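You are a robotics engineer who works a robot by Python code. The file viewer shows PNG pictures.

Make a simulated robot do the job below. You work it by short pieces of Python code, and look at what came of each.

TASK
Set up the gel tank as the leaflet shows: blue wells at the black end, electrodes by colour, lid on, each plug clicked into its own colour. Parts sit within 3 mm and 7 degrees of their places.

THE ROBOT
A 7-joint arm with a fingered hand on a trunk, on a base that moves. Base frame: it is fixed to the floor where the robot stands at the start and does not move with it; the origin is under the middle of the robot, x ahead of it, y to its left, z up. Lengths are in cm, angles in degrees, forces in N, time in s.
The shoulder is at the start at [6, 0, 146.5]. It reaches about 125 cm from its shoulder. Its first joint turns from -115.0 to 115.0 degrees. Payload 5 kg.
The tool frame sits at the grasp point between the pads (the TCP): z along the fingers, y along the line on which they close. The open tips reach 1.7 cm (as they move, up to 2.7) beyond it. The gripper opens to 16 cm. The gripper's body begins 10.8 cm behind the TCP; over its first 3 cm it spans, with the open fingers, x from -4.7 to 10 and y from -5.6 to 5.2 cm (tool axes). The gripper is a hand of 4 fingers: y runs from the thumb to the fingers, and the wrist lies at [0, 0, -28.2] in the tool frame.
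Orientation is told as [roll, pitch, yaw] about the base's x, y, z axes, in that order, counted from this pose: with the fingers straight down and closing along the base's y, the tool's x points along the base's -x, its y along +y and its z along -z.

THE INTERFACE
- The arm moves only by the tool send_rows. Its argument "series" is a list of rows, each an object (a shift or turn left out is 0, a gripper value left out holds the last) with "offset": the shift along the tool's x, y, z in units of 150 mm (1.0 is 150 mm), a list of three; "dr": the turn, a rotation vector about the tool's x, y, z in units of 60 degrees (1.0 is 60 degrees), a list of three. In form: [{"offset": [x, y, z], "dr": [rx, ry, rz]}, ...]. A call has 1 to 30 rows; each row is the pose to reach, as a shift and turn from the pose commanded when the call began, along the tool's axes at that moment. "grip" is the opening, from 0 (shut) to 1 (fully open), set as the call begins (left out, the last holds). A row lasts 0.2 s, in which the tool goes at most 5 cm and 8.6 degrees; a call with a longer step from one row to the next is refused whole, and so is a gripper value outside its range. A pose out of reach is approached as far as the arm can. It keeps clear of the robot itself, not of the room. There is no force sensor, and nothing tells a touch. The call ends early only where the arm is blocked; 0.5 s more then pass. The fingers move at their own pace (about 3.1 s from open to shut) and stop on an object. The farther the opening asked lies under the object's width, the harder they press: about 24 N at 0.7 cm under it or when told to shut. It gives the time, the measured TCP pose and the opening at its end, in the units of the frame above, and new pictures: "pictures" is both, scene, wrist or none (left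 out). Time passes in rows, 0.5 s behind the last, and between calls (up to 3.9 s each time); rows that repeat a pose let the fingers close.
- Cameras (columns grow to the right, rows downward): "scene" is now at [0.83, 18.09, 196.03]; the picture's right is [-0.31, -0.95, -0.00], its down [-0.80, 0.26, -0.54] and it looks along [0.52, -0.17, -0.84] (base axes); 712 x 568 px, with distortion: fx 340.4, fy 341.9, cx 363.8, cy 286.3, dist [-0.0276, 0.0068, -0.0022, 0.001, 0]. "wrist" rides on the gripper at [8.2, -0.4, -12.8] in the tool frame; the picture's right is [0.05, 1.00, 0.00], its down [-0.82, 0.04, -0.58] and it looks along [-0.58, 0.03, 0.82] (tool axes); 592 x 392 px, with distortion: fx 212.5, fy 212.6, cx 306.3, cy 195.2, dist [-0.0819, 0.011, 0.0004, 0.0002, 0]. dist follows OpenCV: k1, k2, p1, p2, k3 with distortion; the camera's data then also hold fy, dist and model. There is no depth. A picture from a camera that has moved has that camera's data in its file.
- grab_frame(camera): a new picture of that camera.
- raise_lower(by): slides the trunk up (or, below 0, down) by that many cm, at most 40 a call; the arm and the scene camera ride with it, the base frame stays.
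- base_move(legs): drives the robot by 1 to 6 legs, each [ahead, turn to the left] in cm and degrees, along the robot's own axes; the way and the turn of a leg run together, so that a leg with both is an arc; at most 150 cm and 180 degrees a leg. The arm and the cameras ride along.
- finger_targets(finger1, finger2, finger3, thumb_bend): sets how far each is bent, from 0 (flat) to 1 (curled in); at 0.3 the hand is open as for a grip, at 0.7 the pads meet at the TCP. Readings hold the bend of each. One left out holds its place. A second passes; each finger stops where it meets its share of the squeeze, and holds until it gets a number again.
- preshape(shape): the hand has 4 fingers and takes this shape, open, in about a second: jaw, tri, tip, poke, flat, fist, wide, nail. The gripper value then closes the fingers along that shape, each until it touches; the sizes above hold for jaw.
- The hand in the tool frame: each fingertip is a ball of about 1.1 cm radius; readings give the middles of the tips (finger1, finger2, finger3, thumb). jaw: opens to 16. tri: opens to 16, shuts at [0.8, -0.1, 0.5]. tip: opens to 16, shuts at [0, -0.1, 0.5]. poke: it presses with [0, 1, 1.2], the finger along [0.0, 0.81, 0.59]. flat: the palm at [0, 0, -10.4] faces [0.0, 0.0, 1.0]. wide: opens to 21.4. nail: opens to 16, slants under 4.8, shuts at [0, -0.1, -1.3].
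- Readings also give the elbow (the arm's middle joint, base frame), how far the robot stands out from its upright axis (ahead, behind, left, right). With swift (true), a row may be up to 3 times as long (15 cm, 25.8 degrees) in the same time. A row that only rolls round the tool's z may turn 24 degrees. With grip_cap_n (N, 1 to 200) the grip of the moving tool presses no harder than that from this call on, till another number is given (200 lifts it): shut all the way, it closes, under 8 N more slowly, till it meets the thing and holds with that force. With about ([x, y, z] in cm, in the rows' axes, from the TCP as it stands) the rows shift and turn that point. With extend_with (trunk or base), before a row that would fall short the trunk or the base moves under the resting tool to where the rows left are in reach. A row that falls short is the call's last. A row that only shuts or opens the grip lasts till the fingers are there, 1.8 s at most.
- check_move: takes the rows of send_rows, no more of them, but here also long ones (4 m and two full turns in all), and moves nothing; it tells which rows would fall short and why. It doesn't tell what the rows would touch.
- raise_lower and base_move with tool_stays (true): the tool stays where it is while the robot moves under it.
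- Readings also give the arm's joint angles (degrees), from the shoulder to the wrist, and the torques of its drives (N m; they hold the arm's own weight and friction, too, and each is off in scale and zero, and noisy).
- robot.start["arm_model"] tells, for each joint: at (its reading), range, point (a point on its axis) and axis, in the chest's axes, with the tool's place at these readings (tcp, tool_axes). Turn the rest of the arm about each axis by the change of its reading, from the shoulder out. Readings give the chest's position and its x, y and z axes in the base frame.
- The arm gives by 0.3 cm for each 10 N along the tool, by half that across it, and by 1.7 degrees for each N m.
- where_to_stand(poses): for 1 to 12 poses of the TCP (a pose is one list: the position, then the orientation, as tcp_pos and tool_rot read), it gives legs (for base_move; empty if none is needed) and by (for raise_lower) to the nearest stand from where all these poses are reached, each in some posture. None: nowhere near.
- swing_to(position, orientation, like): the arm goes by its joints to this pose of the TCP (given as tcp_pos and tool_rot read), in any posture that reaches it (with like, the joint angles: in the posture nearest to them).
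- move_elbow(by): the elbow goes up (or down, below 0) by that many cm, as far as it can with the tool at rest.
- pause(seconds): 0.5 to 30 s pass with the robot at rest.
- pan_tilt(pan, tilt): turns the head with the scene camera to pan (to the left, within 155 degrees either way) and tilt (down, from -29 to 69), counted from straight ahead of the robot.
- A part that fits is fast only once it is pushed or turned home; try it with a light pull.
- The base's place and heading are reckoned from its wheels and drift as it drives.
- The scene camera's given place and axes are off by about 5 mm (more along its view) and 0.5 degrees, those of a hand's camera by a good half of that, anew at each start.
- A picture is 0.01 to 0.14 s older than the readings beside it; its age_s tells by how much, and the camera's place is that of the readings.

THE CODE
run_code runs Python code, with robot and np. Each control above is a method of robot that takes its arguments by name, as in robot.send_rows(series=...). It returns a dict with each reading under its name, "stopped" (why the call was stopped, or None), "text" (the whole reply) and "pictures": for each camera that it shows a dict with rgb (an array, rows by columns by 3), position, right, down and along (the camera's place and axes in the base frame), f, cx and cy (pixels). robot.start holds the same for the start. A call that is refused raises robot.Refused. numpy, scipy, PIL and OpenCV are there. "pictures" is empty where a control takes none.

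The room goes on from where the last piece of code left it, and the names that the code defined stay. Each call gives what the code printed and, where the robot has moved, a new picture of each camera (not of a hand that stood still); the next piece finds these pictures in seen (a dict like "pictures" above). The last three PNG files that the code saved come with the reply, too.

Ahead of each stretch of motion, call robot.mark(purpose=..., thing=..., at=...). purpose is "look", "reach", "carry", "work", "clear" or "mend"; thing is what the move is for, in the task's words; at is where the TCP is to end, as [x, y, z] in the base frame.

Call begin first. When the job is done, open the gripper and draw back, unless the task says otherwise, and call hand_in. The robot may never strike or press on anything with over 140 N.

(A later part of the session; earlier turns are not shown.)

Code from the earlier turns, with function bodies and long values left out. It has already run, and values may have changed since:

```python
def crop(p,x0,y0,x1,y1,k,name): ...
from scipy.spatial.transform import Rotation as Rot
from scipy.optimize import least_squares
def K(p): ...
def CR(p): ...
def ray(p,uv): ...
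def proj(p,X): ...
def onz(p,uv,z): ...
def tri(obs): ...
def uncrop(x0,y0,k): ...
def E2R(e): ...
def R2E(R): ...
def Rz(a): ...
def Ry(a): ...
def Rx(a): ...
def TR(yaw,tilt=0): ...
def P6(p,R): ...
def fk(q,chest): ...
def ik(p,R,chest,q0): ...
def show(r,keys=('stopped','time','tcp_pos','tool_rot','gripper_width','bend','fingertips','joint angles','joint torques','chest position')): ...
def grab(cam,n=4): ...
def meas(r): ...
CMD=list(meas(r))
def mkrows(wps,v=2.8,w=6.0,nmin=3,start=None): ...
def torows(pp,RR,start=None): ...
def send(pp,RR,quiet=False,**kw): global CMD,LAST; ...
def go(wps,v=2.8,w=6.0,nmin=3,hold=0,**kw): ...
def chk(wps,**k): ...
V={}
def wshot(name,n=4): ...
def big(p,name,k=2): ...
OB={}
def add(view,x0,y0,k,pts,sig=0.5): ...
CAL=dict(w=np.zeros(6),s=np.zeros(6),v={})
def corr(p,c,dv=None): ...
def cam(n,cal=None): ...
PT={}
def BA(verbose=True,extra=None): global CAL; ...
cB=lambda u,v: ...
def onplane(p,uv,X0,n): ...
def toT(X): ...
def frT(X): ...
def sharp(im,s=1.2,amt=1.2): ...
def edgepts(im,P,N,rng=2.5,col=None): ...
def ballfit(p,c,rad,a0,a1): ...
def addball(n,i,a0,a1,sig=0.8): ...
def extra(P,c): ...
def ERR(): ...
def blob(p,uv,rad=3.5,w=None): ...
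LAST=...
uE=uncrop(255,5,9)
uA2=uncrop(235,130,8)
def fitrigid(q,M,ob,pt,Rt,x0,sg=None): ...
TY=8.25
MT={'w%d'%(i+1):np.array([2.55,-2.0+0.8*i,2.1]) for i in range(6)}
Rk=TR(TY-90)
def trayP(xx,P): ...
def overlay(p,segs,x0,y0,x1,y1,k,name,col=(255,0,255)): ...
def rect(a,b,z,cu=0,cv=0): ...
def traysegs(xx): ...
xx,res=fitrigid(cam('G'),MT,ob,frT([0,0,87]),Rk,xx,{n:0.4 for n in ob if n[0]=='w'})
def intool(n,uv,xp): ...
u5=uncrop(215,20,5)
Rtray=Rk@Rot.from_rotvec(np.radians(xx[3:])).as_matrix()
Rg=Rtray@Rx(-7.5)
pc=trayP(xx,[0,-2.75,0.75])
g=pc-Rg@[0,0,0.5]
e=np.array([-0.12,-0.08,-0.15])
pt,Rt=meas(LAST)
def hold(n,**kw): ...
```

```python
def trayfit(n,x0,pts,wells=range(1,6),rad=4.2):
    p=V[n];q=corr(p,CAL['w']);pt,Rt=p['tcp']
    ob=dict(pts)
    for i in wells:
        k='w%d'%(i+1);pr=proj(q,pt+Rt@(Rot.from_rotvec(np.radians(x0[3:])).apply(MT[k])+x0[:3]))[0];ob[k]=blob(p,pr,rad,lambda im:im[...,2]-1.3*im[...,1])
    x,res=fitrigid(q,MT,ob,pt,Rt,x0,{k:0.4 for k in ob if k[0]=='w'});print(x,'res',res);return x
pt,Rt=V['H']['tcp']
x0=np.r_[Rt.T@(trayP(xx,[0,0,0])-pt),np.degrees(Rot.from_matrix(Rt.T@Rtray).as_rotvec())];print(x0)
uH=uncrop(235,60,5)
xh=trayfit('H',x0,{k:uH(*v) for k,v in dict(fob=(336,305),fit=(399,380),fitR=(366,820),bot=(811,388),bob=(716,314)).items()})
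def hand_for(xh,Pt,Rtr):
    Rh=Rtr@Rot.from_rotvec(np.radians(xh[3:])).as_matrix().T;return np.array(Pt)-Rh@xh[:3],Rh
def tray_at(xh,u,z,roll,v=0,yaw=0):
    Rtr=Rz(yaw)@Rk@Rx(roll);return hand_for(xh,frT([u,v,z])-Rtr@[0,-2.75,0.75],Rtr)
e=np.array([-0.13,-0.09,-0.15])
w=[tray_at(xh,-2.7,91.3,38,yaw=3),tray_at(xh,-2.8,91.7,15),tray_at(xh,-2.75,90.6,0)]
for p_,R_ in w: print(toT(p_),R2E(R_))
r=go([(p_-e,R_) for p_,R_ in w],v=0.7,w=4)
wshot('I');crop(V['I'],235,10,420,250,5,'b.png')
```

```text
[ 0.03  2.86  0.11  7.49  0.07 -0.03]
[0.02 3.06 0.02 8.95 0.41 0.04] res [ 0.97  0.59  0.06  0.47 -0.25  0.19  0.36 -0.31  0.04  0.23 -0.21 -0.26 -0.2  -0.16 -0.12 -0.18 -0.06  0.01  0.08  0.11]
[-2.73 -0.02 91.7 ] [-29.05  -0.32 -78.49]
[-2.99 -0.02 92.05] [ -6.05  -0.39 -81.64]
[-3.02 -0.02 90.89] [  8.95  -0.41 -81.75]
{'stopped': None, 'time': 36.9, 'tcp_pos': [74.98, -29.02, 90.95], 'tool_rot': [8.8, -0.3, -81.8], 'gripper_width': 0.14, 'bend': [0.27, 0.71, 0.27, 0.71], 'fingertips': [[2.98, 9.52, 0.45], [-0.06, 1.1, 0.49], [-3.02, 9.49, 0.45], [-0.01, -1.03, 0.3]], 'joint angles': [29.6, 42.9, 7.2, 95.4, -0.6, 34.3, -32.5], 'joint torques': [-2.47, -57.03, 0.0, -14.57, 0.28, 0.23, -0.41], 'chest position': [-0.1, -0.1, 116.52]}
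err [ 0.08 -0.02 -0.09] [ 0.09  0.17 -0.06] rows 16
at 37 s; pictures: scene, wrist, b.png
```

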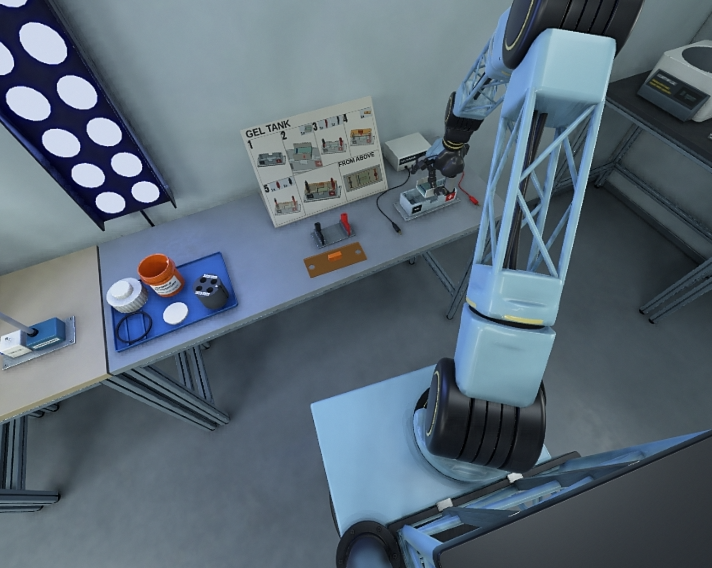

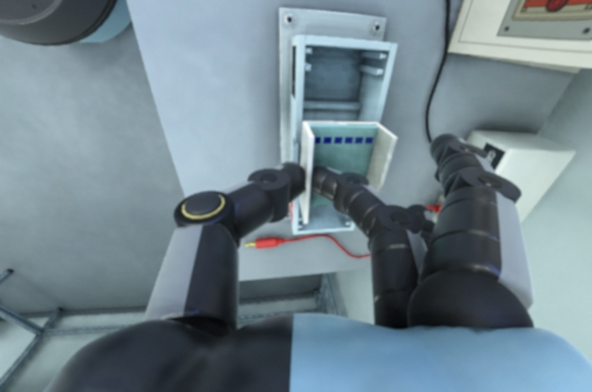

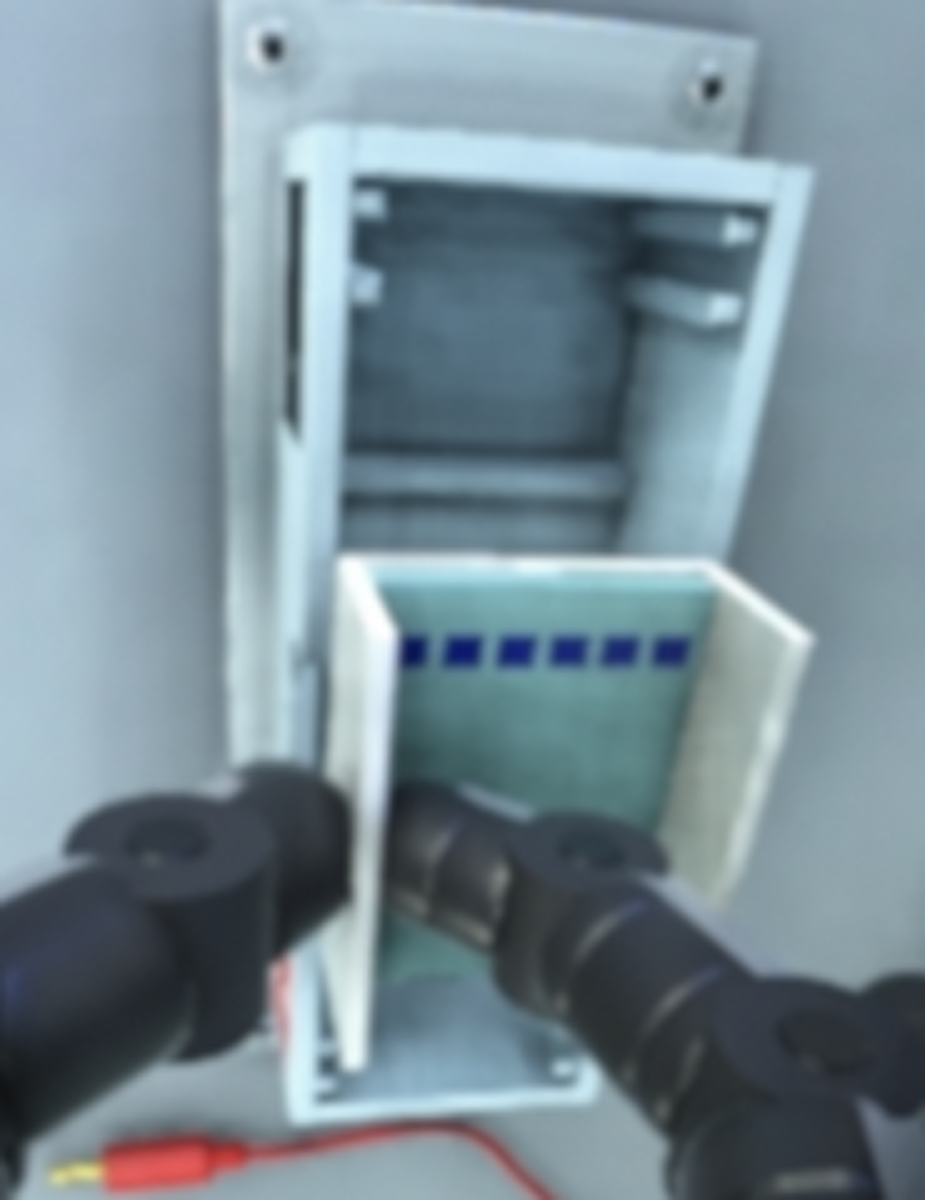

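```python
add('I',235,10,5,dict(sFL=(272,47),sBL=(710,88),pBL=(758,40),rBL=(815,168),rFL=(308,122),rFR=(299,1124),rBR=(594,1106),rib3=(722,310),rib4=(740,230),rib5=(362,286),rib6=(366,203),rib2=(562,1067),rtip=(48,1176)),0.5)
BA(False,extra);print(CAL['v']['I'])
for n in 'rFL rFR rBL rBR sFL sBL rib3 rib4 rib5 rib6'.split(): print(n,toT(PT[n]),{v:tuple(np.round(proj(cam(v),PT[n])[0]-OB[n][v][0],1).tolist()) for v in OB[n] if v=='I'})
def edge_obs(q,A,B,n=12,rng=2.0,col=None,t0=0.05,t1=0.95):
    P=np.array(A)+np.outer(np.linspace(t0,t1,n),np.array(B)-np.array(A));uv=proj(q,P);T=proj(q,P+(np.array(B)-np.array(A))*1e-3)-uv;T/=np.linalg.norm(T,axis=1)[:,None]
    N=np.c_[-T[:,1],T[:,0]];E,st=edgepts(q['rgb'],uv,N,rng,col);return E[st>4]
def edge_on_z(q,A,B,z,**k):
    E=edge_obs(q,frT(A),frT(B),**k);return np.array([toT(onz(q,e,z)) for e in E])
ZR=87.2
for v in 'EFGI':
    q=cam(v);o={}
    for nm,A,B,ax in [('iF',[-3,6.5,ZR],[-3,4.6,ZR],0),('iB',[3,6.5,ZR],[3,4.6,ZR],0),('oB',[3.5,8.5,ZR],[3.5,4.6,ZR],0),('iL',[-2.2,8.45,ZR],[2.2,8.45,ZR],1),('oL',[-2,8.95,ZR],[3,8.95,ZR],1),('oR',[-3,-9,ZR],[3,-9,ZR],1),('iR',[-2,-8.5,ZR],[2,-8.5,ZR],1)]:
        X=edge_on_z(q,A,B,ZR);o[nm]=round(float(np.median(X[:,ax])),2) if len(X) else None
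    print(v,o)
uI=uncrop(235,10,5)
xi=trayfit('I',xh,{k:uI(*v) for k,v in dict(fob=(337,555),fit=(399,630),fitR=(365,1070),bot=(815,638),bob=(712,562)).items()})
pt,Rt=V['I']['tcp'];dv=CAL['v']['I'];Rd=Rot.from_rotvec(np.radians(dv[3:])).as_matrix()
def held(n,x,P):
    pt,Rt=V[n]['tcp'];dv=CAL['v'].get(n,np.zeros(6));Rd=Rot.from_rotvec(np.radians(dv[3:])).as_matrix()
    return pt+dv[:3]+(Rot.from_rotvec(np.radians(x[3:])).apply(np.array(P,float))+x[:3])@(Rd@Rt).T
for n,P in dict(fot=[3.6,-2.9,0],fob=[3.6,-2.9,3],bot=[3.6,2.9,0],bob=[3.6,2.9,3],fobR=[-3.6,-2.9,3],bobR=[-3.6,2.9,3]).items(): print(n,toT(held('I',xi,P)))
```

```text
w [ 0.23  0.17 -0.09  0.   -0.31 -0.34] [0.05 0.04 0.07 0.1  0.09 0.09] s [-0.35  0.17 -0.67 -0.36 -0.16 -0.27] [0.36 0.36 0.23 0.17 0.17 0.12]
[-0.14  0.    0.01  0.    0.03 -0.03]
rFL [-3.46  8.88 87.27] {'I': (1.2, -0.0)}
rFR [-3.4  -8.97 87.36] {'I': (-1.7, 0.3)}
rBL [ 3.52  8.91 87.22] {'I': (-0.1, -0.1)}
rBR [ 3.61 -9.03 87.27] {'I': (0.0, -0.5)}
sFL [-3.7  10.07 82.89] {'I': (-0.2, 0.0)}
sBL [ 3.65 10.12 82.83] {'I': (0.0, -0.2)}
rib3 [ 2.7   7.02 86.93] {'I': (-0.0, -0.3)}
rib4 [ 2.69  8.05 87.  ] {'I': (-0.2, 0.0)}
rib5 [-2.7   6.97 87.01] {'I': (-0.1, 0.4)}
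rib6 [-2.72  8.01 87.04] {'I': (-0.1, -0.0)}
E {'iF': -2.97, 'iB': 3.0, 'oB': 3.53, 'iL': 8.37, 'oL': 8.93, 'oR': -9.12, 'iR': -8.53}
F {'iF': -2.95, 'iB': 2.99, 'oB': 3.52, 'iL': 8.37, 'oL': 8.91, 'oR': -9.1, 'iR': -8.51}
G {'iF': -2.98, 'iB': 2.99, 'oB': 3.49, 'iL': 8.36, 'oL': 8.87, 'oR': -9.13, 'iR': -8.52}
I {'iF': -2.91, 'iB': 3.0, 'oB': 3.54, 'iL': 8.35, 'oL': 8.91, 'oR': -9.1, 'iR': -8.5}
[-0.02  2.88 -0.03  9.58  0.61 -0.01] res [ 0.49  0.38  0.21  0.54 -0.22  0.42 -0.21 -0.33  0.72  0.39 -0.06 -0.24 -0.1  -0.27 -0.01 -0.04 -0.11  0.02 -0.13 -0.03]
fot [-3.    3.63 91.49]
fob [-3.05  3.64 88.49]
bot [ 2.8   3.62 91.4 ]
bob [ 2.75  3.64 88.4 ]
fobR [-3.05 -3.56 88.45]
bobR [ 2.75 -3.56 88.37]
at 37 s; pictures: none, as the robot has not moved
```

```python
TC=frT([0.02,-0.06,0]);Rk=TR(TY-90)
def correct(n,x,Pref,goalP,goalR):
    # new commanded pose so that held body's point Pref gets to goalP with orientation goalR
    pt,Rt=V[n]['tcp'];dv=CAL['v'].get(n,np.zeros(6));Rd=Rot.from_rotvec(np.radians(dv[3:])).as_matrix()
    Rb=Rd@Rt@Rot.from_rotvec(np.radians(x[3:])).as_matrix();Pb=held(n,x,Pref);dR=goalR@Rb.T;ph=pt+dv[:3]
    newp=goalP+dR@(ph-Pb);return CMD[0]+(newp-ph),dR@CMD[1]
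p_,R_=correct('I',xi,[0,0,3],frT([0,0,87.6]),Rk);print(p_-CMD[0],R2E(R_))
r=go([(p_,R_)],v=0.6)
wshot('J')
def tankedges(q):
    out=[]
    for A,B in [([-2.97,6.5,ZR],[-2.97,4.6,ZR]),([2.97,6.5,ZR],[2.97,4.6,ZR]),([3.5,8.5,ZR],[3.5,4.6,ZR]),([-2.2,8.43,ZR],[2.2,8.43,ZR]),([-2,8.97,ZR],[3,8.97,ZR]),([-3,-9.04,ZR],[3,-9.04,ZR]),([-2,-8.45,ZR],[2,-8.45,ZR])]:
        X=edge_on_z(q,A,B,ZR,rng=2.5);ax=0 if A[0]==B[0] else 1
        out.append(round(float(np.median(X[:,ax]))-A[ax],2) if len(X) else np.nan)
    return out
CAL['v']['J']=CAL['v']['I'].copy();print(tankedges(cam('I')));print(tankedges(cam('J')))
xj=trayfit('J',xi,{k:uI(*v) for k,v in dict(fob=(337,555),fit=(399,630),fitR=(365,1070),bot=(815,638),bob=(712,562)).items()})
for n,P in dict(fob=[3.6,-2.9,3],bob=[3.6,2.9,3],fobR=[-3.6,-2.9,3],bobR=[-3.6,2.9,3]).items(): print(n,toT(held('J',xj,P)))
crop(V['J'],235,10,420,250,5,'b.png')
```

```text
[ 0.14 -0.07 -0.87] [  9.76  -0.72 -81.72]
{'stopped': None, 'time': 37.7, 'tcp_pos': [75.08, -29.0, 90.15], 'tool_rot': [9.7, -0.8, -81.7], 'gripper_width': 0.14, 'bend': [0.27, 0.71, 0.27, 0.71], 'fingertips': [[2.98, 9.52, 0.45], [-0.06, 1.1, 0.49], [-3.02, 9.49, 0.45], [-0.01, -1.03, 0.3]], 'joint angles': [29.8, 43.4, 7.3, 96.0, -0.6, 32.3, -32.8], 'joint torques': [0.39, -58.52, 0.41, -14.98, 0.09, -0.04, -0.36], 'chest position': [-0.1, -0.08, 116.52]}
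err [ 0.03  0.07 -0.03] [-0.09  0.05  0.02] rows 3
[0.04, 0.02, 0.02, -0.02, -0.0, -0.0, 0.05]
[0.06, 0.08, 0.09, nan, nan, 0.12, -0.45]
[ 0.02  2.94 -0.09  9.53  0.72  0.19] res [ 0.51  0.38  0.26  0.54 -0.21  0.41 -0.21 -0.33  0.71  0.41 -0.07 -0.24 -0.1  -0.29 -0.11 -0.   -0.11  0.03 -0.04 -0.06]
fob [-2.87  3.74 87.73]
bob [ 2.93  3.73 87.75]
fobR [-2.88 -3.46 87.74]
bobR [ 2.92 -3.47 87.76]
at 38 s; pictures: scene, wrist, b.png
```

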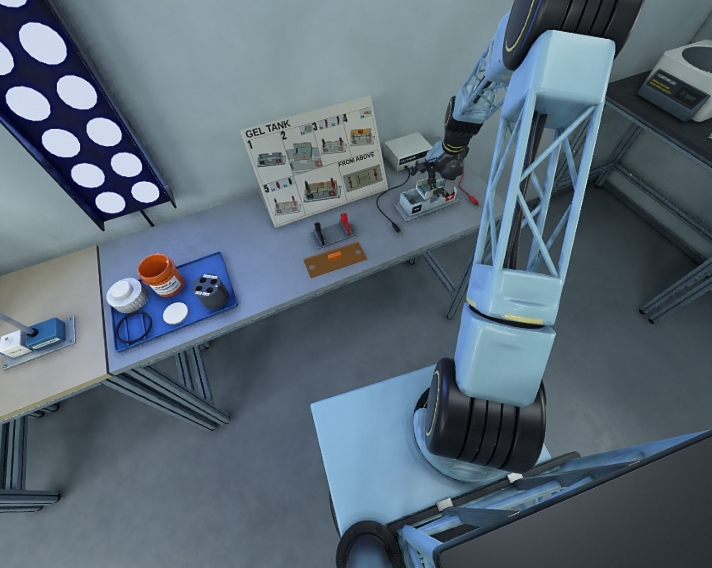

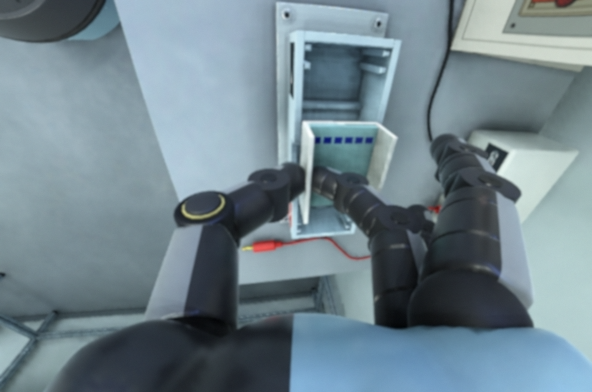

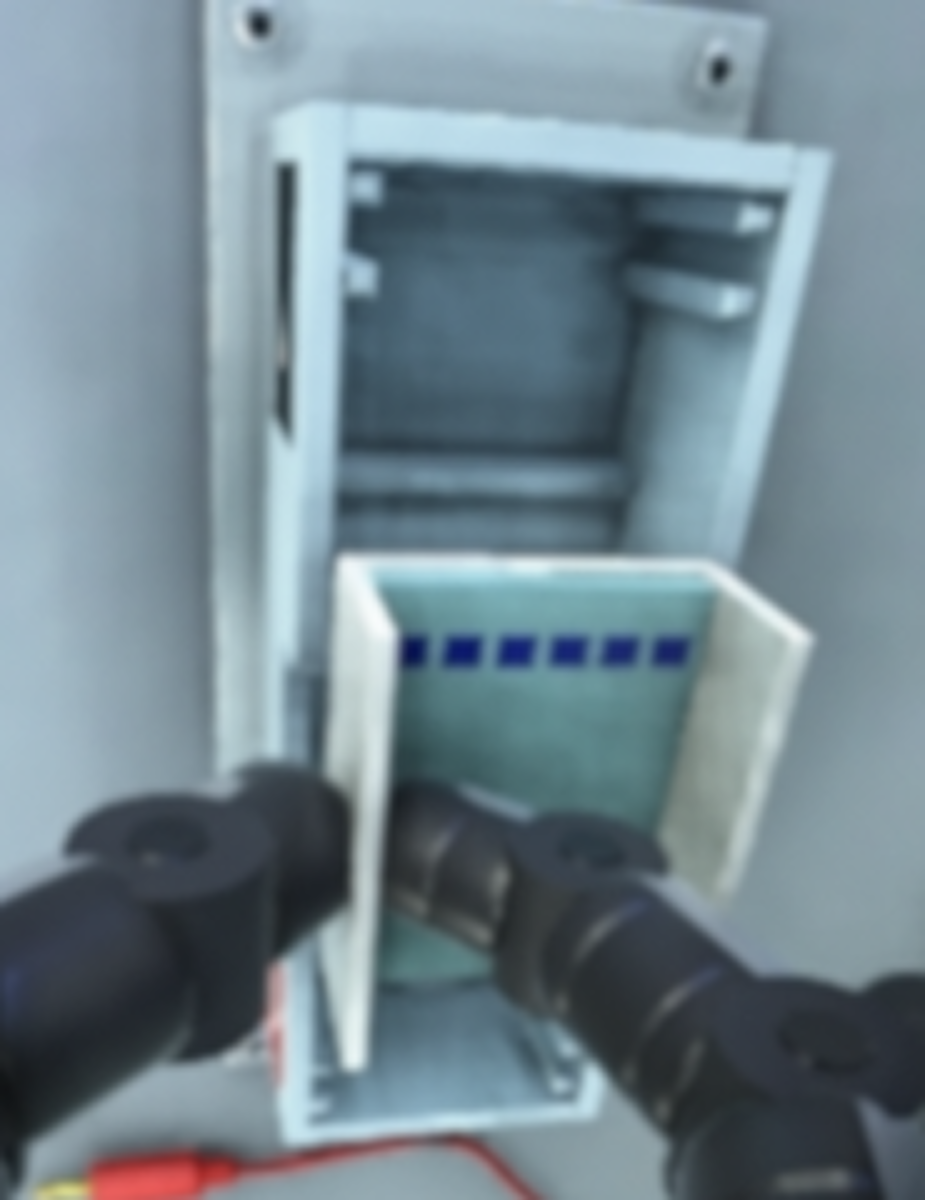

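```python
ZR=87.25
EDG=dict(iF=([-2.97,6.5,ZR],[-2.97,4.6,ZR]),iB=([2.97,6.5,ZR],[2.97,4.6,ZR]),oB=([3.5,8.5,ZR],[3.5,4.6,ZR]),iL=([-2.2,8.42,ZR],[2.2,8.42,ZR]),oL=([-2,8.96,ZR],[3,8.96,ZR]),oR=([-3,-9.0,ZR],[3,-9.0,ZR]))
def locate(n,edges=('iF','iB','oB','iL','oL','oR'),screws=('sFL','sBL'),verbose=True):
    p=V[n];dv=np.zeros(6)
    for it in range(3):
        q=corr(p,CAL['w'],dv);so={}
        for k in screws:
            pr=proj(q,PT[k])[0]
            if 6<pr[0]<585 and 6<pr[1]<385: so[k]=blob(p,pr,4.0 if it==0 else 2.5,lambda im:-im.mean(-1))
        eo={k:edge_obs(q,frT(EDG[k][0]),frT(EDG[k][1]),rng=2.0) for k in edges} if (it or not so) else {}
        def f(d):
            q=corr(p,CAL['w'],d);o=[d/np.array([.15,.15,.08,.12,.12,.12])]
            for k,uv in so.items(): o.append((proj(q,PT[k])[0]-uv)/.4)
            for k,E in eo.items():
                if len(E)<4: continue
                A,B=frT(EDG[k][0]),frT(EDG[k][1]);nn=np.cross(A-q['position'],B-q['position']);nn/=np.linalg.norm(nn)
                o.append(np.array([ray(q,e_)@nn for e_ in E])*213/(0.3*np.sqrt(len(E))))
            return np.concatenate(o)
        rr=least_squares(f,dv,loss='soft_l1');dv=rr.x
    CAL['v'][n]=dv
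    if verbose: print(n,'dv',dv,'cost',round(rr.cost,2),{k:len(E) for k,E in eo.items()},list(so))
for v in 'EFGIJ': locate(v)
print(tankedges(cam('J')))
for n,P in dict(fob=[3.6,-2.9,3],bob=[3.6,2.9,3],fobR=[-3.6,-2.9,3],bobR=[-3.6,2.9,3]).items(): print(n,toT(held('J',xj,P)))
# stop bar at the black end, from several views
for v,uv in [('E',uE(520,888)),('I',uI(485,477)),('J',uI(485,477)),('G',uncrop(295,5,7)(450,690))]:
    print(v,[toT(onz(cam(v),uv,z))[1].round(2) for z in (83.5,84,84.3,84.6)])
print('A',[(toT(onz(cam('A'),uA2(800,350),z))[1].round(2),toT(onz(cam('A'),uA2(405,440),z))[1].round(2)) for z in (83.5,84,84.3,84.6)])
```

```text
E dv [ 0.09 -0.01 -0.05  0.01  0.01  0.03] cost 1.7 {'iF': 12, 'iB': 8, 'oB': 12, 'iL': 12, 'oL': 12, 'oR': 12} ['sFL', 'sBL']
F dv [-0.15  0.04  0.02  0.02  0.02  0.05] cost 1.79 {'iF': 12, 'iB': 12, 'oB': 12, 'iL': 12, 'oL': 12, 'oR': 12} ['sFL', 'sBL']
G dv [ 0.05  0.04 -0.02  0.    0.   -0.02] cost 3.08 {'iF': 12, 'iB': 12, 'oB': 12, 'iL': 12, 'oL': 12, 'oR': 12} ['sFL', 'sBL']
I dv [-0.17  0.    0.04  0.02  0.01  0.01] cost 2.06 {'iF': 12, 'iB': 12, 'oB': 12, 'iL': 12, 'oL': 12, 'oR': 12} ['sFL', 'sBL']
J dv [-0.15 -0.2  -0.04  0.01  0.03  0.02] cost 2.74 {'iF': 12, 'iB': 12, 'oB': 12, 'iL': 12, 'oL': 12, 'oR': 12} ['sFL', 'sBL']
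[0.0, -0.01, -0.0, -0.01, 0.0, 0.03, nan]
fob [-2.91  3.54 87.69]
bob [ 2.89  3.53 87.71]
fobR [-2.92 -3.66 87.7 ]
bobR [ 2.88 -3.67 87.71]
E [np.float64(3.72), np.float64(3.82), np.float64(3.88), np.float64(3.94)]
I [np.float64(3.77), np.float64(3.88), np.float64(3.94), np.float64(4.01)]
J [np.float64(3.74), np.float64(3.86), np.float64(3.92), np.float64(3.99)]
G [np.float64(4.0), np.float64(4.1), np.float64(4.16), np.float64(4.22)]
A [(np.float64(3.87), np.float64(-4.06)), (np.float64(3.87), np.float64(-3.92)), (np.float64(3.87), np.float64(-3.83)), (np.float64(3.87), np.float64(-3.75))]
at 38 s; pictures: none, as the robot has not moved
```

```python
robot.mark(purpose='carry',thing='gel tray',at=[75.1,-29.0,87.0])
d=Rz(TY)@np.array([0.01,0.06,0])
r=go([(CMD[0]+d+[0,0,-0.5],CMD[1]),(CMD[0]+d+[0,0,-3.1],CMD[1])],v=0.55)
wshot('K');crop(V['K'],235,0,440,270,4,'b.png')
locate('K',edges=('iF','iB','oB','iL','oL'))
xk=trayfit('K',xi,{k:uI(*v) for k,v in dict(fob=(337,555),fit=(399,630),fitR=(365,1070),bot=(815,638),bob=(712,562)).items()})
for n,P in dict(fob=[3.6,-2.9,3],bob=[3.6,2.9,3],fobR=[-3.6,-2.9,3],bobR=[-3.6,2.9,3]).items(): print(n,toT(held('K',xk,P)))
```

```text
{'stopped': None, 'time': 39.8, 'tcp_pos': [74.98, -29.15, 86.95], 'tool_rot': [9.6, -0.7, -81.7], 'gripper_width': 0.14, 'bend': [0.27, 0.71, 0.27, 0.71], 'fingertips': [[2.98, 9.52, 0.45], [-0.06, 1.1, 0.49], [-3.02, 9.49, 0.45], [-0.01, -1.03, 0.3]], 'joint angles': [29.6, 45.9, 7.1, 96.1, -0.8, 29.8, -32.8], 'joint torques': [-1.06, -58.97, -0.91, -16.11, -0.01, -0.1, -0.44], 'chest position': [-0.09, -0.08, 116.52]}
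err [-0.07 -0.14 -0.13] [-0.    0.16  0.02] rows 8
K dv [-0.12 -0.13 -0.   -0.01  0.    0.01] cost 2.45 {'iF': 12, 'iB': 12, 'oB': 12, 'iL': 12, 'oL': 12} ['sFL', 'sBL']
[ 0.18  3.03 -0.19  9.65  0.68  0.09] res [ 0.45  0.35  0.29  0.54 -0.2   0.35 -0.28 -0.39  0.6   0.33 -0.25 -0.29 -0.1  -0.13  0.17 -0.12 -0.11 -0.07 -0.06  0.13]
fob [-2.94  3.63 84.64]
bob [ 2.86  3.63 84.63]
fobR [-2.93 -3.57 84.64]
bobR [ 2.87 -3.57 84.63]
at 40 s; pictures: scene, wrist, b.png
```

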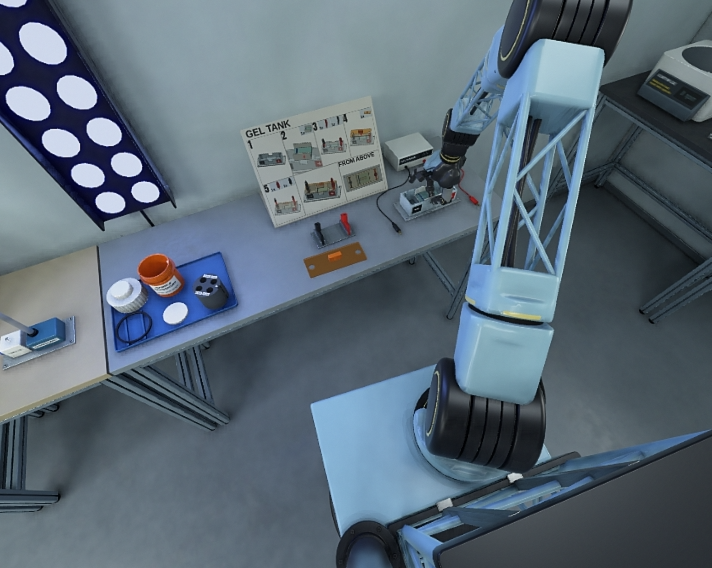

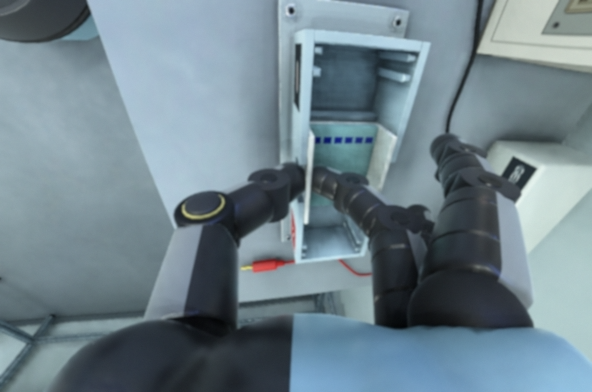

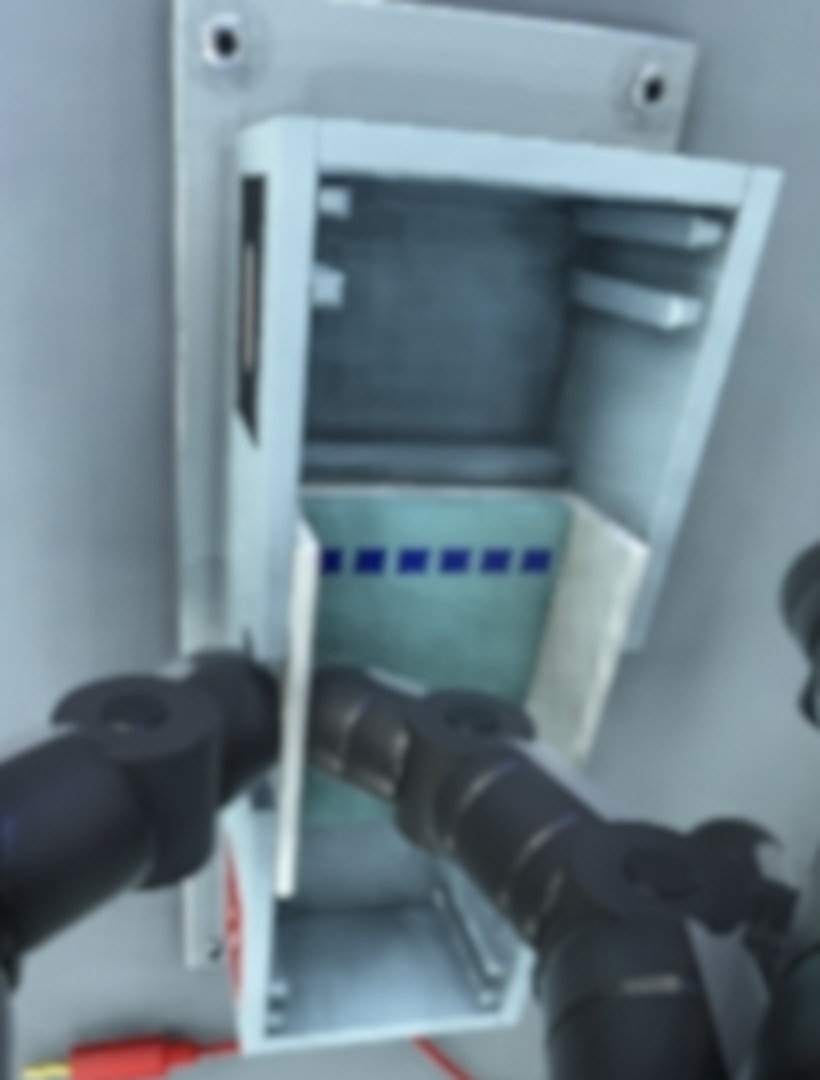

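```python
Ms=[]
for n,p in V.items():
    if 'tcp' in p:
        pt,Rt=p['tcp'];Ms.append(np.r_[Rt.T@(p['position']-pt),np.degrees(Rot.from_matrix(Rt.T@CR(p).T).as_rotvec())]);print(n,Ms[-1])
r=go([(CMD[0]+[0,0,-0.6],CMD[1])],v=0.3)
wshot('L');crop(V['L'],235,0,440,270,4,'b.png')
locate('L',edges=('iF','iB','oB','iL','oL'))
xk=trayfit('L',xk,{})
```

```text
A [  8.18  -0.49 -12.83 -28.25 -26.67  84.08]
B [  8.26  -0.53 -12.7  -28.01 -26.74  84.09]
0 [  8.31  -0.42 -12.77 -28.34 -26.79  84.06]
C [  8.14  -0.48 -12.88 -28.12 -26.7   84.09]
D [  8.2   -0.46 -12.84 -28.13 -26.69  84.08]
E [  8.16  -0.53 -12.73 -28.11 -26.72  84.09]
F [  7.98  -0.43 -12.79 -28.14 -26.82  84.12]
F2 [  7.98  -0.43 -12.79 -28.14 -26.82  84.12]
G [  8.06  -0.6  -12.62 -28.32 -26.82  84.12]
H0 [  8.13  -0.42 -12.72 -28.29 -26.67  84.04]
H [  8.12  -0.42 -12.72 -28.29 -26.66  84.04]
I [  8.04  -0.57 -12.68 -28.2  -26.7   83.87]
J [  8.07  -0.49 -12.76 -28.14 -26.63  84.09]
K [  8.24  -0.43 -12.85 -28.23 -26.66  83.97]
{'stopped': None, 'time': 40.7, 'tcp_pos': [75.01, -29.07, 86.72], 'tool_rot': [9.7, -0.8, -81.8], 'gripper_width': 0.2, 'bend': [0.27, 0.71, 0.27, 0.71], 'fingertips': [[2.98, 9.52, 0.45], [-0.06, 1.1, 0.49], [-3.02, 9.49, 0.45], [-0.01, -0.96, 0.23]], 'joint angles': [29.6, 46.2, 7.0, 96.0, -0.8, 29.6, -32.8], 'joint torques': [-0.78, -51.42, -1.21, -11.5, -0.21, 0.25, -0.31], 'chest position': [-0.15, -0.06, 116.54]}
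err [-0.04 -0.06  0.24] [-0.09  0.05 -0.08] rows 4
L dv [-0.05 -0.12  0.12  0.01  0.01  0.  ] cost 2.73 {'iF': 12, 'iB': 12, 'oB': 12, 'iL': 12, 'oL': 12} ['sFL', 'sBL']
[ 0.14  2.93 -0.03  9.9  -1.66 -0.61] res [ 0.01 -0.   -0.01  0.03  0.01 -0.02  0.   -0.03 -0.    0.03]
at 41 s; pictures: scene, wrist, b.png
```

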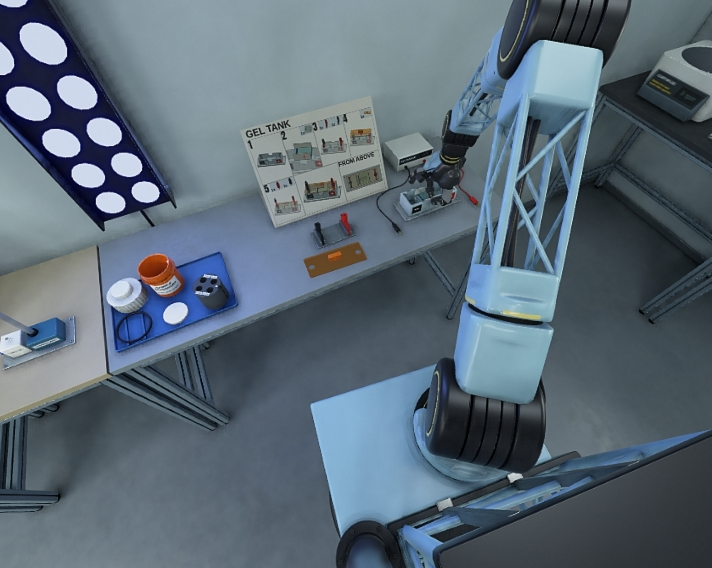

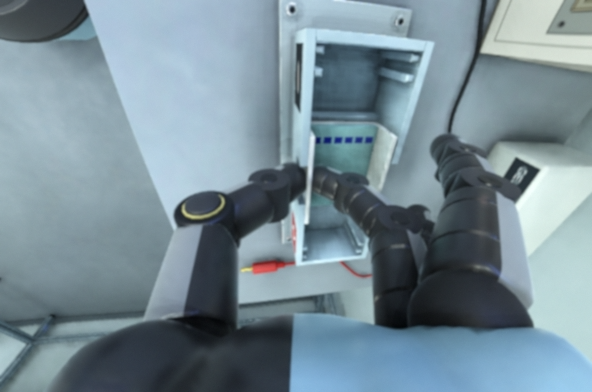

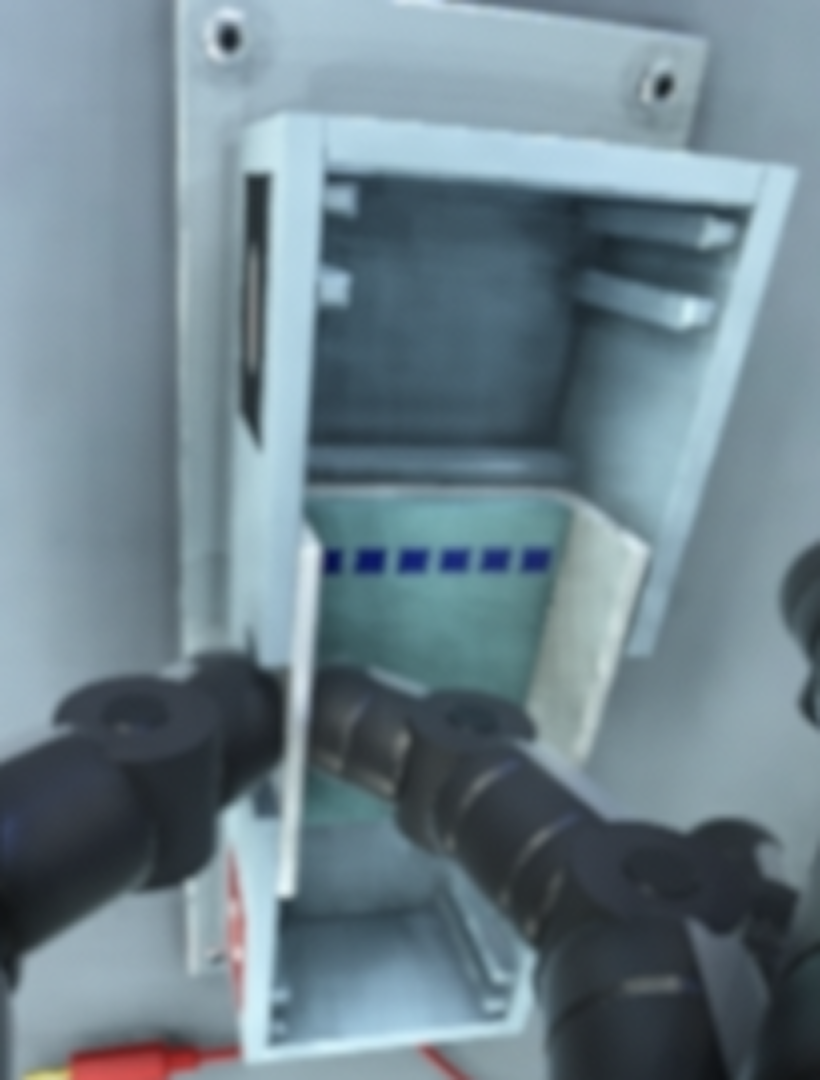

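```python
robot.mark(purpose='clear',thing='gel tray',at=[75.5,-27,93])
c0=CMD[0].copy();Rc=CMD[1].copy()
pp,RR=mkrows([(c0+[0,0,2.5],Rc),(frT([-1.5,1.5,93.5]),Rk)],v=1.6,start=(c0+[0,0,0.3],Rc))
pp=np.vstack([[c0+[0,0,0.3]]*4,pp]);RR=np.concatenate([[Rc]*4,RR])
r=send(pp,RR,grip=3.0/16)
wshot('M');crop(V['M'],235,20,420,260,5,'b.png')
```

```text
{'stopped': None, 'time': 43.3, 'tcp_pos': [76.17, -27.53, 93.3], 'tool_rot': [0.1, 0.2, -81.7], 'gripper_width': 2.92, 'bend': [0.02, 0.63, 0.02, 0.63], 'fingertips': [[3.07, 12.37, -1.47], [-0.05, 2.55, 0.56], [-2.92, 12.42, -1.4], [-0.09, -2.84, 0.42]], 'joint angles': [24.0, 44.6, 3.7, 87.3, -3.2, 48.3, -27.6], 'joint torques': [-0.44, -58.37, -1.61, -16.78, 0.03, 0.58, -0.33], 'chest position': [-0.08, -0.09, 116.52]}
err [ 0.08 -0.11 -0.2 ] [ 0.21 -0.07  0.05] rows 11
at 43 s; pictures: scene, wrist, b.png
```

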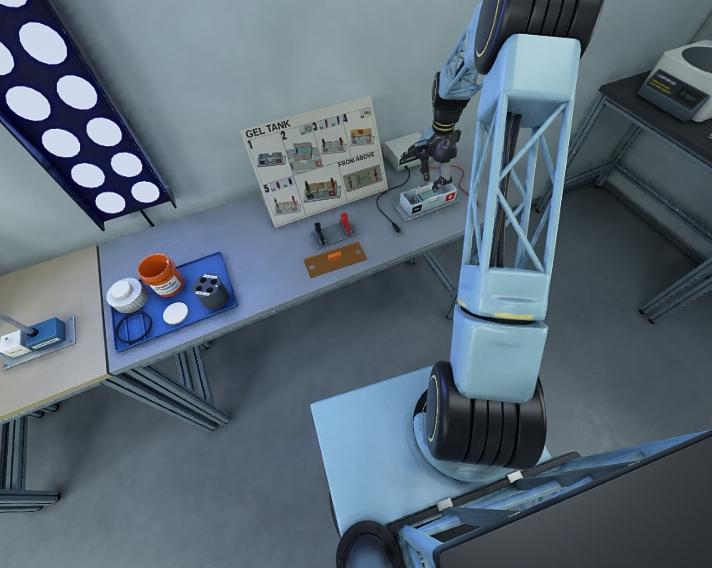

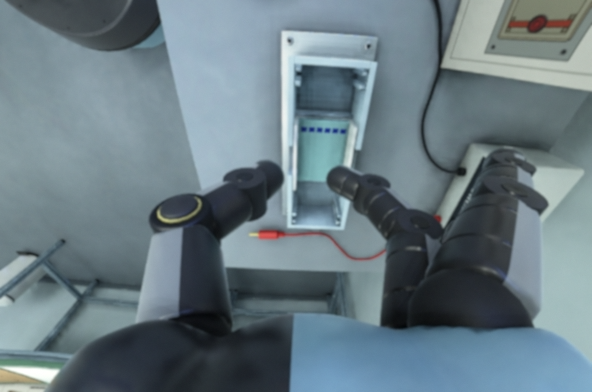

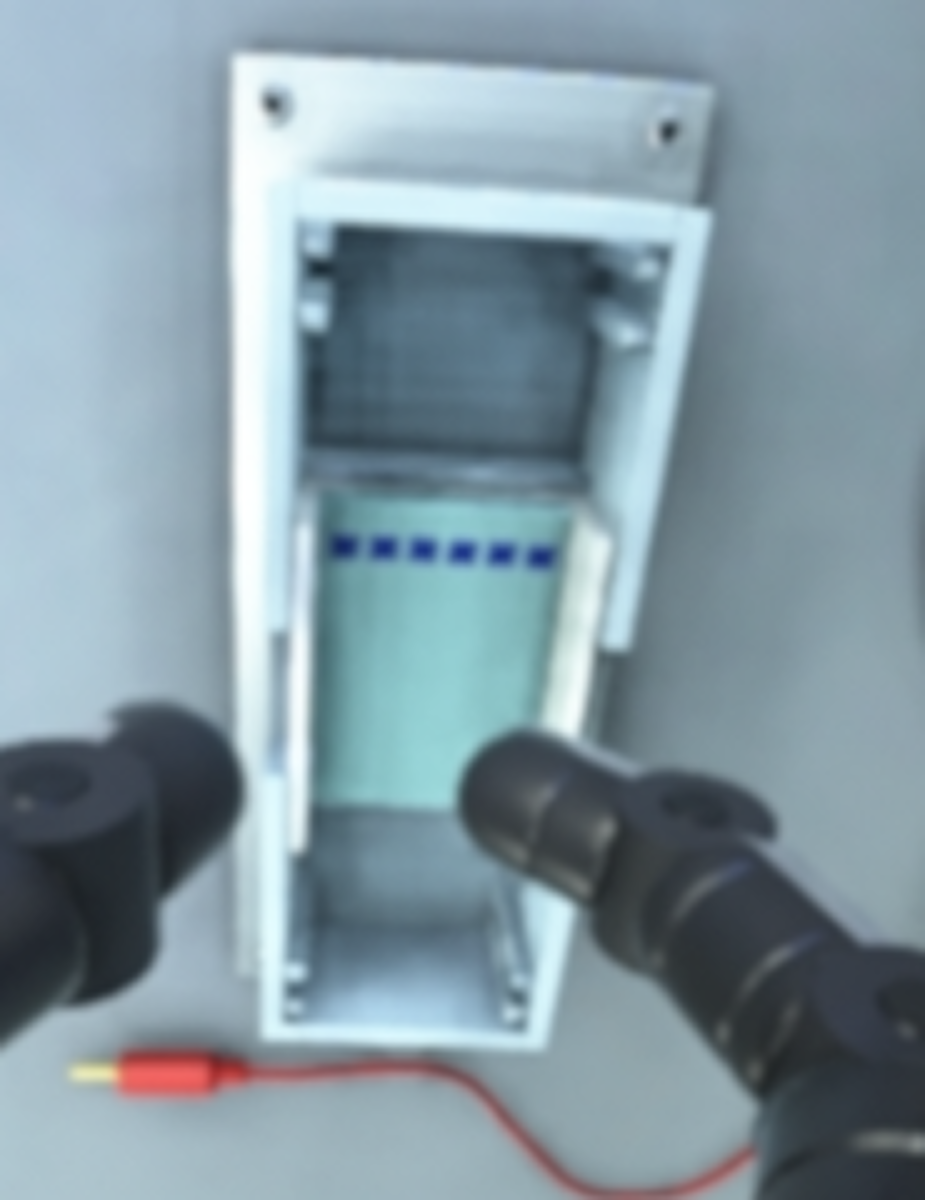

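```python
M0=np.mean(Ms,0);RM0=Rot.from_rotvec(np.radians(M0[3:])).as_matrix();print(M0)
def regular(p):
    if p.get('reg'): return
    pt,Rt=p['tcp'];R2=CR(p).T@RM0.T;p2=p['position']-R2@M0[:3]
    Rm=Rot.from_matrix([Rt,R2]).mean().as_matrix();pm=(pt+p2)/2
    p['tcp']=(pm,Rm);p['position']=pm+Rm@M0[:3];p['right'],p['down'],p['along']=(Rm@RM0).T;p['reg']=True
for n,p in V.items():
    if 'tcp' in p: regular(p)
def wshot(name,n=4):
    p=grab('wrist',n);p['tcp']=meas(LAST);p['tips']=LAST['fingertips'];p['cmd']=[CMD[0].copy(),CMD[1].copy()];regular(p);V[name]=p;return p
add('M',235,20,5,dict(sFL=(272,102),sBL=(668,130),pFL=(232,53),pBL=(714,88),rBL=(713,210),rFR=(262,1037),rBR=(546,1052),rtip=(70,1074),rib2=(513,1015),rib1=(517,981),rib4=(648,266),rib3=(634,333)),0.5)
for k in('rFL','rFR'): OB[k].pop('I',None)
BALL=[];addball('C',1,120,300,1.0);addball('C',3,-90,30,1.0);addball('G',3,-90,30,1.0);addball('M',3,-90,30,1.0);addball('M',1,120,280,1.0)
import inspect
def BA(verbose=False,extra=None):
    global CAL
    names=[n for n in OB if len(OB[n])>=2];views=sorted({v for n in names for v in OB[n]})
    X0=np.array([tri([(cam(v),OB[n][v][0]) for v in OB[n]])[0] for n in names])
    idx={v:[i for i,n in enumerate(names) if v in OB[n]] for v in views}
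    uv={v:np.array([OB[names[i]][v][0] for i in idx[v]]) for v in views};sg={v:np.array([OB[names[i]][v][1] for i in idx[v]]) for v in views}
    nv=len(views)
    def un(x): return dict(w=x[:6],s=x[6:12],v={v:x[12+6*i:18+6*i] for i,v in enumerate(views)}),x[12+6*nv:].reshape(-1,3)
    def f(x):
        c,X=un(x);o=[x[:6]/.3,x[6:12]/np.array([.5,.5,.8,.5,.5,.5]),(x[12:12+6*nv].reshape(-1,6)/np.array([.07,.07,.06,.1,.1,.1])).ravel()]
        for v in views: o.append(((proj(cam(v,c),X[idx[v]])-uv[v])/sg[v][:,None]).ravel())
        if extra: o.append(extra(dict(zip(names,X)),c))
        return np.concatenate(o)
    r=least_squares(f,np.r_[CAL['w'],CAL['s'],np.zeros(6*nv),X0.ravel()],loss='soft_l1',f_scale=2)
    CAL,X=un(r.x);PT.update(dict(zip(names,X)));sd=np.sqrt(np.diag(np.linalg.inv(r.jac.T@r.jac)))
    print('w',CAL['w'],sd[:6],'s',CAL['s'])
BA(False,extra)
for v,d in CAL['v'].items(): print(v,d)
for n,X,uv,sg in BALL: print(proj(corr(V[n],CAL['w']),X)[0]-uv,end=' ')
print()
for n in 'rFL rFR rBL rBR sFL sBL rib1 rib2 rib3 rib4 rib5 rib6'.split(): print(n,toT(PT[n]))
for n in 'sockR sockB holeL holeR hand btip rtip tFL w1'.split(): print(n,PT[n])
uM=uncrop(235,20,5)
ob={'w%d'%(i+1):blob(V['M'],uM(345+39*i,546+2.2*i),3.4,lambda im:im[...,2]-1.3*im[...,1]) for i in range(6)}
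ob.update(fitR=uM(304,851),bot=uM(611,535),fit=uM(315,505))
xs,res=fitrigid(cam('M'),MT,ob,frT([0,0,87]),Rk,[0,0,0,0,0,0],{n:0.4 for n in ob if n[0]=='w'});print(xs,res)
for n,P in dict(fot=[3.6,-2.9,0],bot=[3.6,2.9,0],fotR=[-3.6,-2.9,0],botR=[-3.6,2.9,0]).items(): print(n,toT(trayP(xs,P)))
overlay(cam('M'),traysegs(xs),270,90,380,200,9,'a.png')
```

```text
[  8.13  -0.48 -12.76 -28.19 -26.72  84.06]
C 1 [378.78 181.42] [378.48 182.07] r 1.01066754916859
C 3 [225.22 176.1 ] [226.6  175.62] r 1.2523890917178853
G 3 [257.79 177.16] [258.23 176.95] r 1.2754553934243678
M 3 [267.57 176.64] [266.33 178.8 ] r 1.1703720850539554
M 1 [339.72 179.32] [339.3  180.94] r 1.0058246007769407
w [ 0.17  0.24 -0.09  0.06 -0.21 -0.37] [0.05 0.05 0.08 0.11 0.1  0.1 ] s [-0.23  0.1  -0.59 -0.36 -0.2  -0.31]
0 [-0.01 -0.   -0.01 -0.02  0.03  0.  ]
A [ 0.03 -0.05  0.02 -0.07 -0.   -0.  ]
B [ 0.06 -0.04 -0.   -0.09 -0.03 -0.02]
C [ 0.01  0.03  0.06 -0.08  0.01  0.15]
D [-0.02 -0.03 -0.    0.02 -0.04 -0.07]
E [ 0.12  0.08 -0.06  0.04 -0.02 -0.01]
F [-0.07  0.03  0.02  0.03  0.01  0.01]
G [ 0.05  0.01 -0.02 -0.01 -0.04 -0.04]
I [-0.12  0.01 -0.01  0.01  0.03  0.03]
M [-0.06 -0.04 -0.    0.01  0.01  0.02]
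S0 [-0.    0.    0.    0.    0.01 -0.01]
S1 [ 0.    0.   -0.    0.    0.01  0.02]
[ 0.07 -0.05] [ 1.79 -1.31] [ 0.88 -1.02] [-0.79  1.36] [0.01 0.88] 
rFL [-3.39  8.94 87.39]
rFR [-3.38 -8.95 87.33]
rBL [ 3.56  8.99 87.22]
rBR [ 3.67 -9.   87.28]
sFL [-3.68 10.14 82.88]
sBL [ 3.69 10.2  82.82]
rib1 [ 2.75 -7.09 86.96]
rib2 [ 2.74 -8.17 86.93]
rib3 [ 2.73  7.09 86.93]
rib4 [ 2.73  8.12 87.  ]
rib5 [-2.69  7.03 87.  ]
rib6 [-2.7   8.07 87.03]
sockR [74.27  1.66 89.16]
sockB [72.95 10.52 89.11]
holeL [62.99 15.49 82.37]
holeR [64.34  0.4  82.42]
hand [63.58  8.03 85.1 ]
btip [ 66.7  -14.85  82.86]
rtip [ 70.4  -44.98  82.95]
tFL [70.8  26.71 85.19]
w1 [71.09 25.45 83.1 ]
[ 0.11  0.07 -0.07 -0.36 -4.81  0.05] [ 0.62 -0.67  0.34 -0.11  0.16  0.02 -0.13  0.   -0.25  0.24 -0.39  0.04 -0.61  0.8   0.06 -0.86 -0.29  1.23]
fot [-2.83  3.7  86.75]
bot [ 2.97  3.69 86.78]
fotR [-2.83 -3.48 87.35]
botR [ 2.97 -3.48 87.39]
at 43 s; pictures: a.png
```

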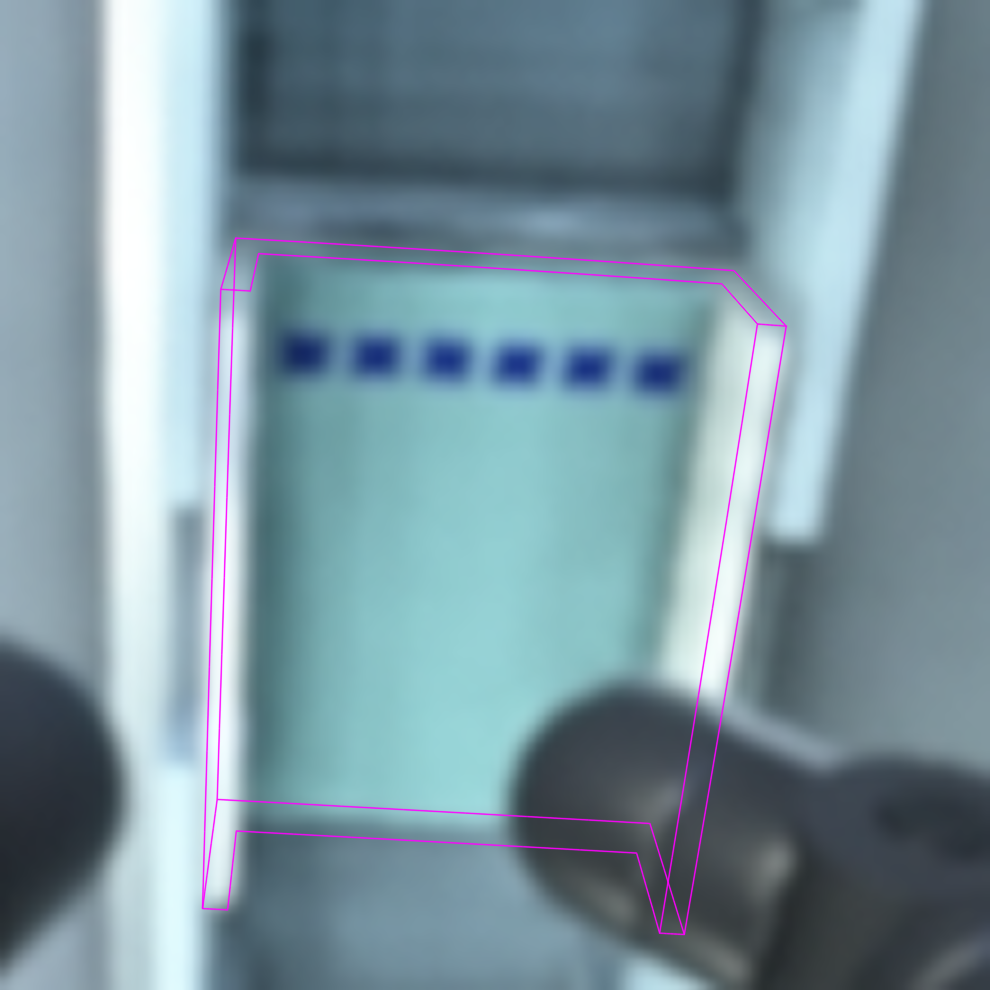

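```python
S3=grab('scene',6);V['S3']=S3
crop(sharp(S3['rgb'],1.0,0.5),392,170,468,226,14,'a.png')
crop(sharp(V['M']['rgb']),275,100,375,235,8,'b.png')
def fitlevel(q,ob,pitch):
    ns=list(ob);Mm=np.array([MT[n] for n in ns],float);uv=np.array([ob[n] for n in ns]);w=np.array([0.3 if n[0]=='w' else 1 for n in ns])[:,None]
    def f(x): return ((proj(q,trayP(np.r_[x[:3],0,pitch,x[3]],Mm))-uv)/w).ravel()
    r=least_squares(f,np.zeros(4));return r.x,r.cost,r.fun[-6:]
for pc_ in (0,-2,-3.5,-5): print(pc_,fitlevel(cam('M'),ob,pc_))
```

```text
0 (array([-0.02,  0.07, -0.03, -0.06]), np.float64(7.241092707470747), array([-0.42,  0.25,  0.31,  1.12, -0.53,  3.41]))
-2 (array([ 0.04,  0.07, -0.08, -0.02]), np.float64(4.1600896310254045), array([-0.47,  0.65,  0.3 ,  0.26, -0.42,  2.51]))
-3.5 (array([ 0.09,  0.08, -0.11, -0.  ]), np.float64(2.993503017005572), array([-0.51,  0.9 ,  0.28, -0.37, -0.33,  1.85]))
-5 (array([ 0.13,  0.08, -0.14,  0.02]), np.float64(2.749478744306553), array([-0.54,  1.11,  0.26, -1.01, -0.25,  1.2 ]))
at 43 s; pictures: a.png, b.png
```

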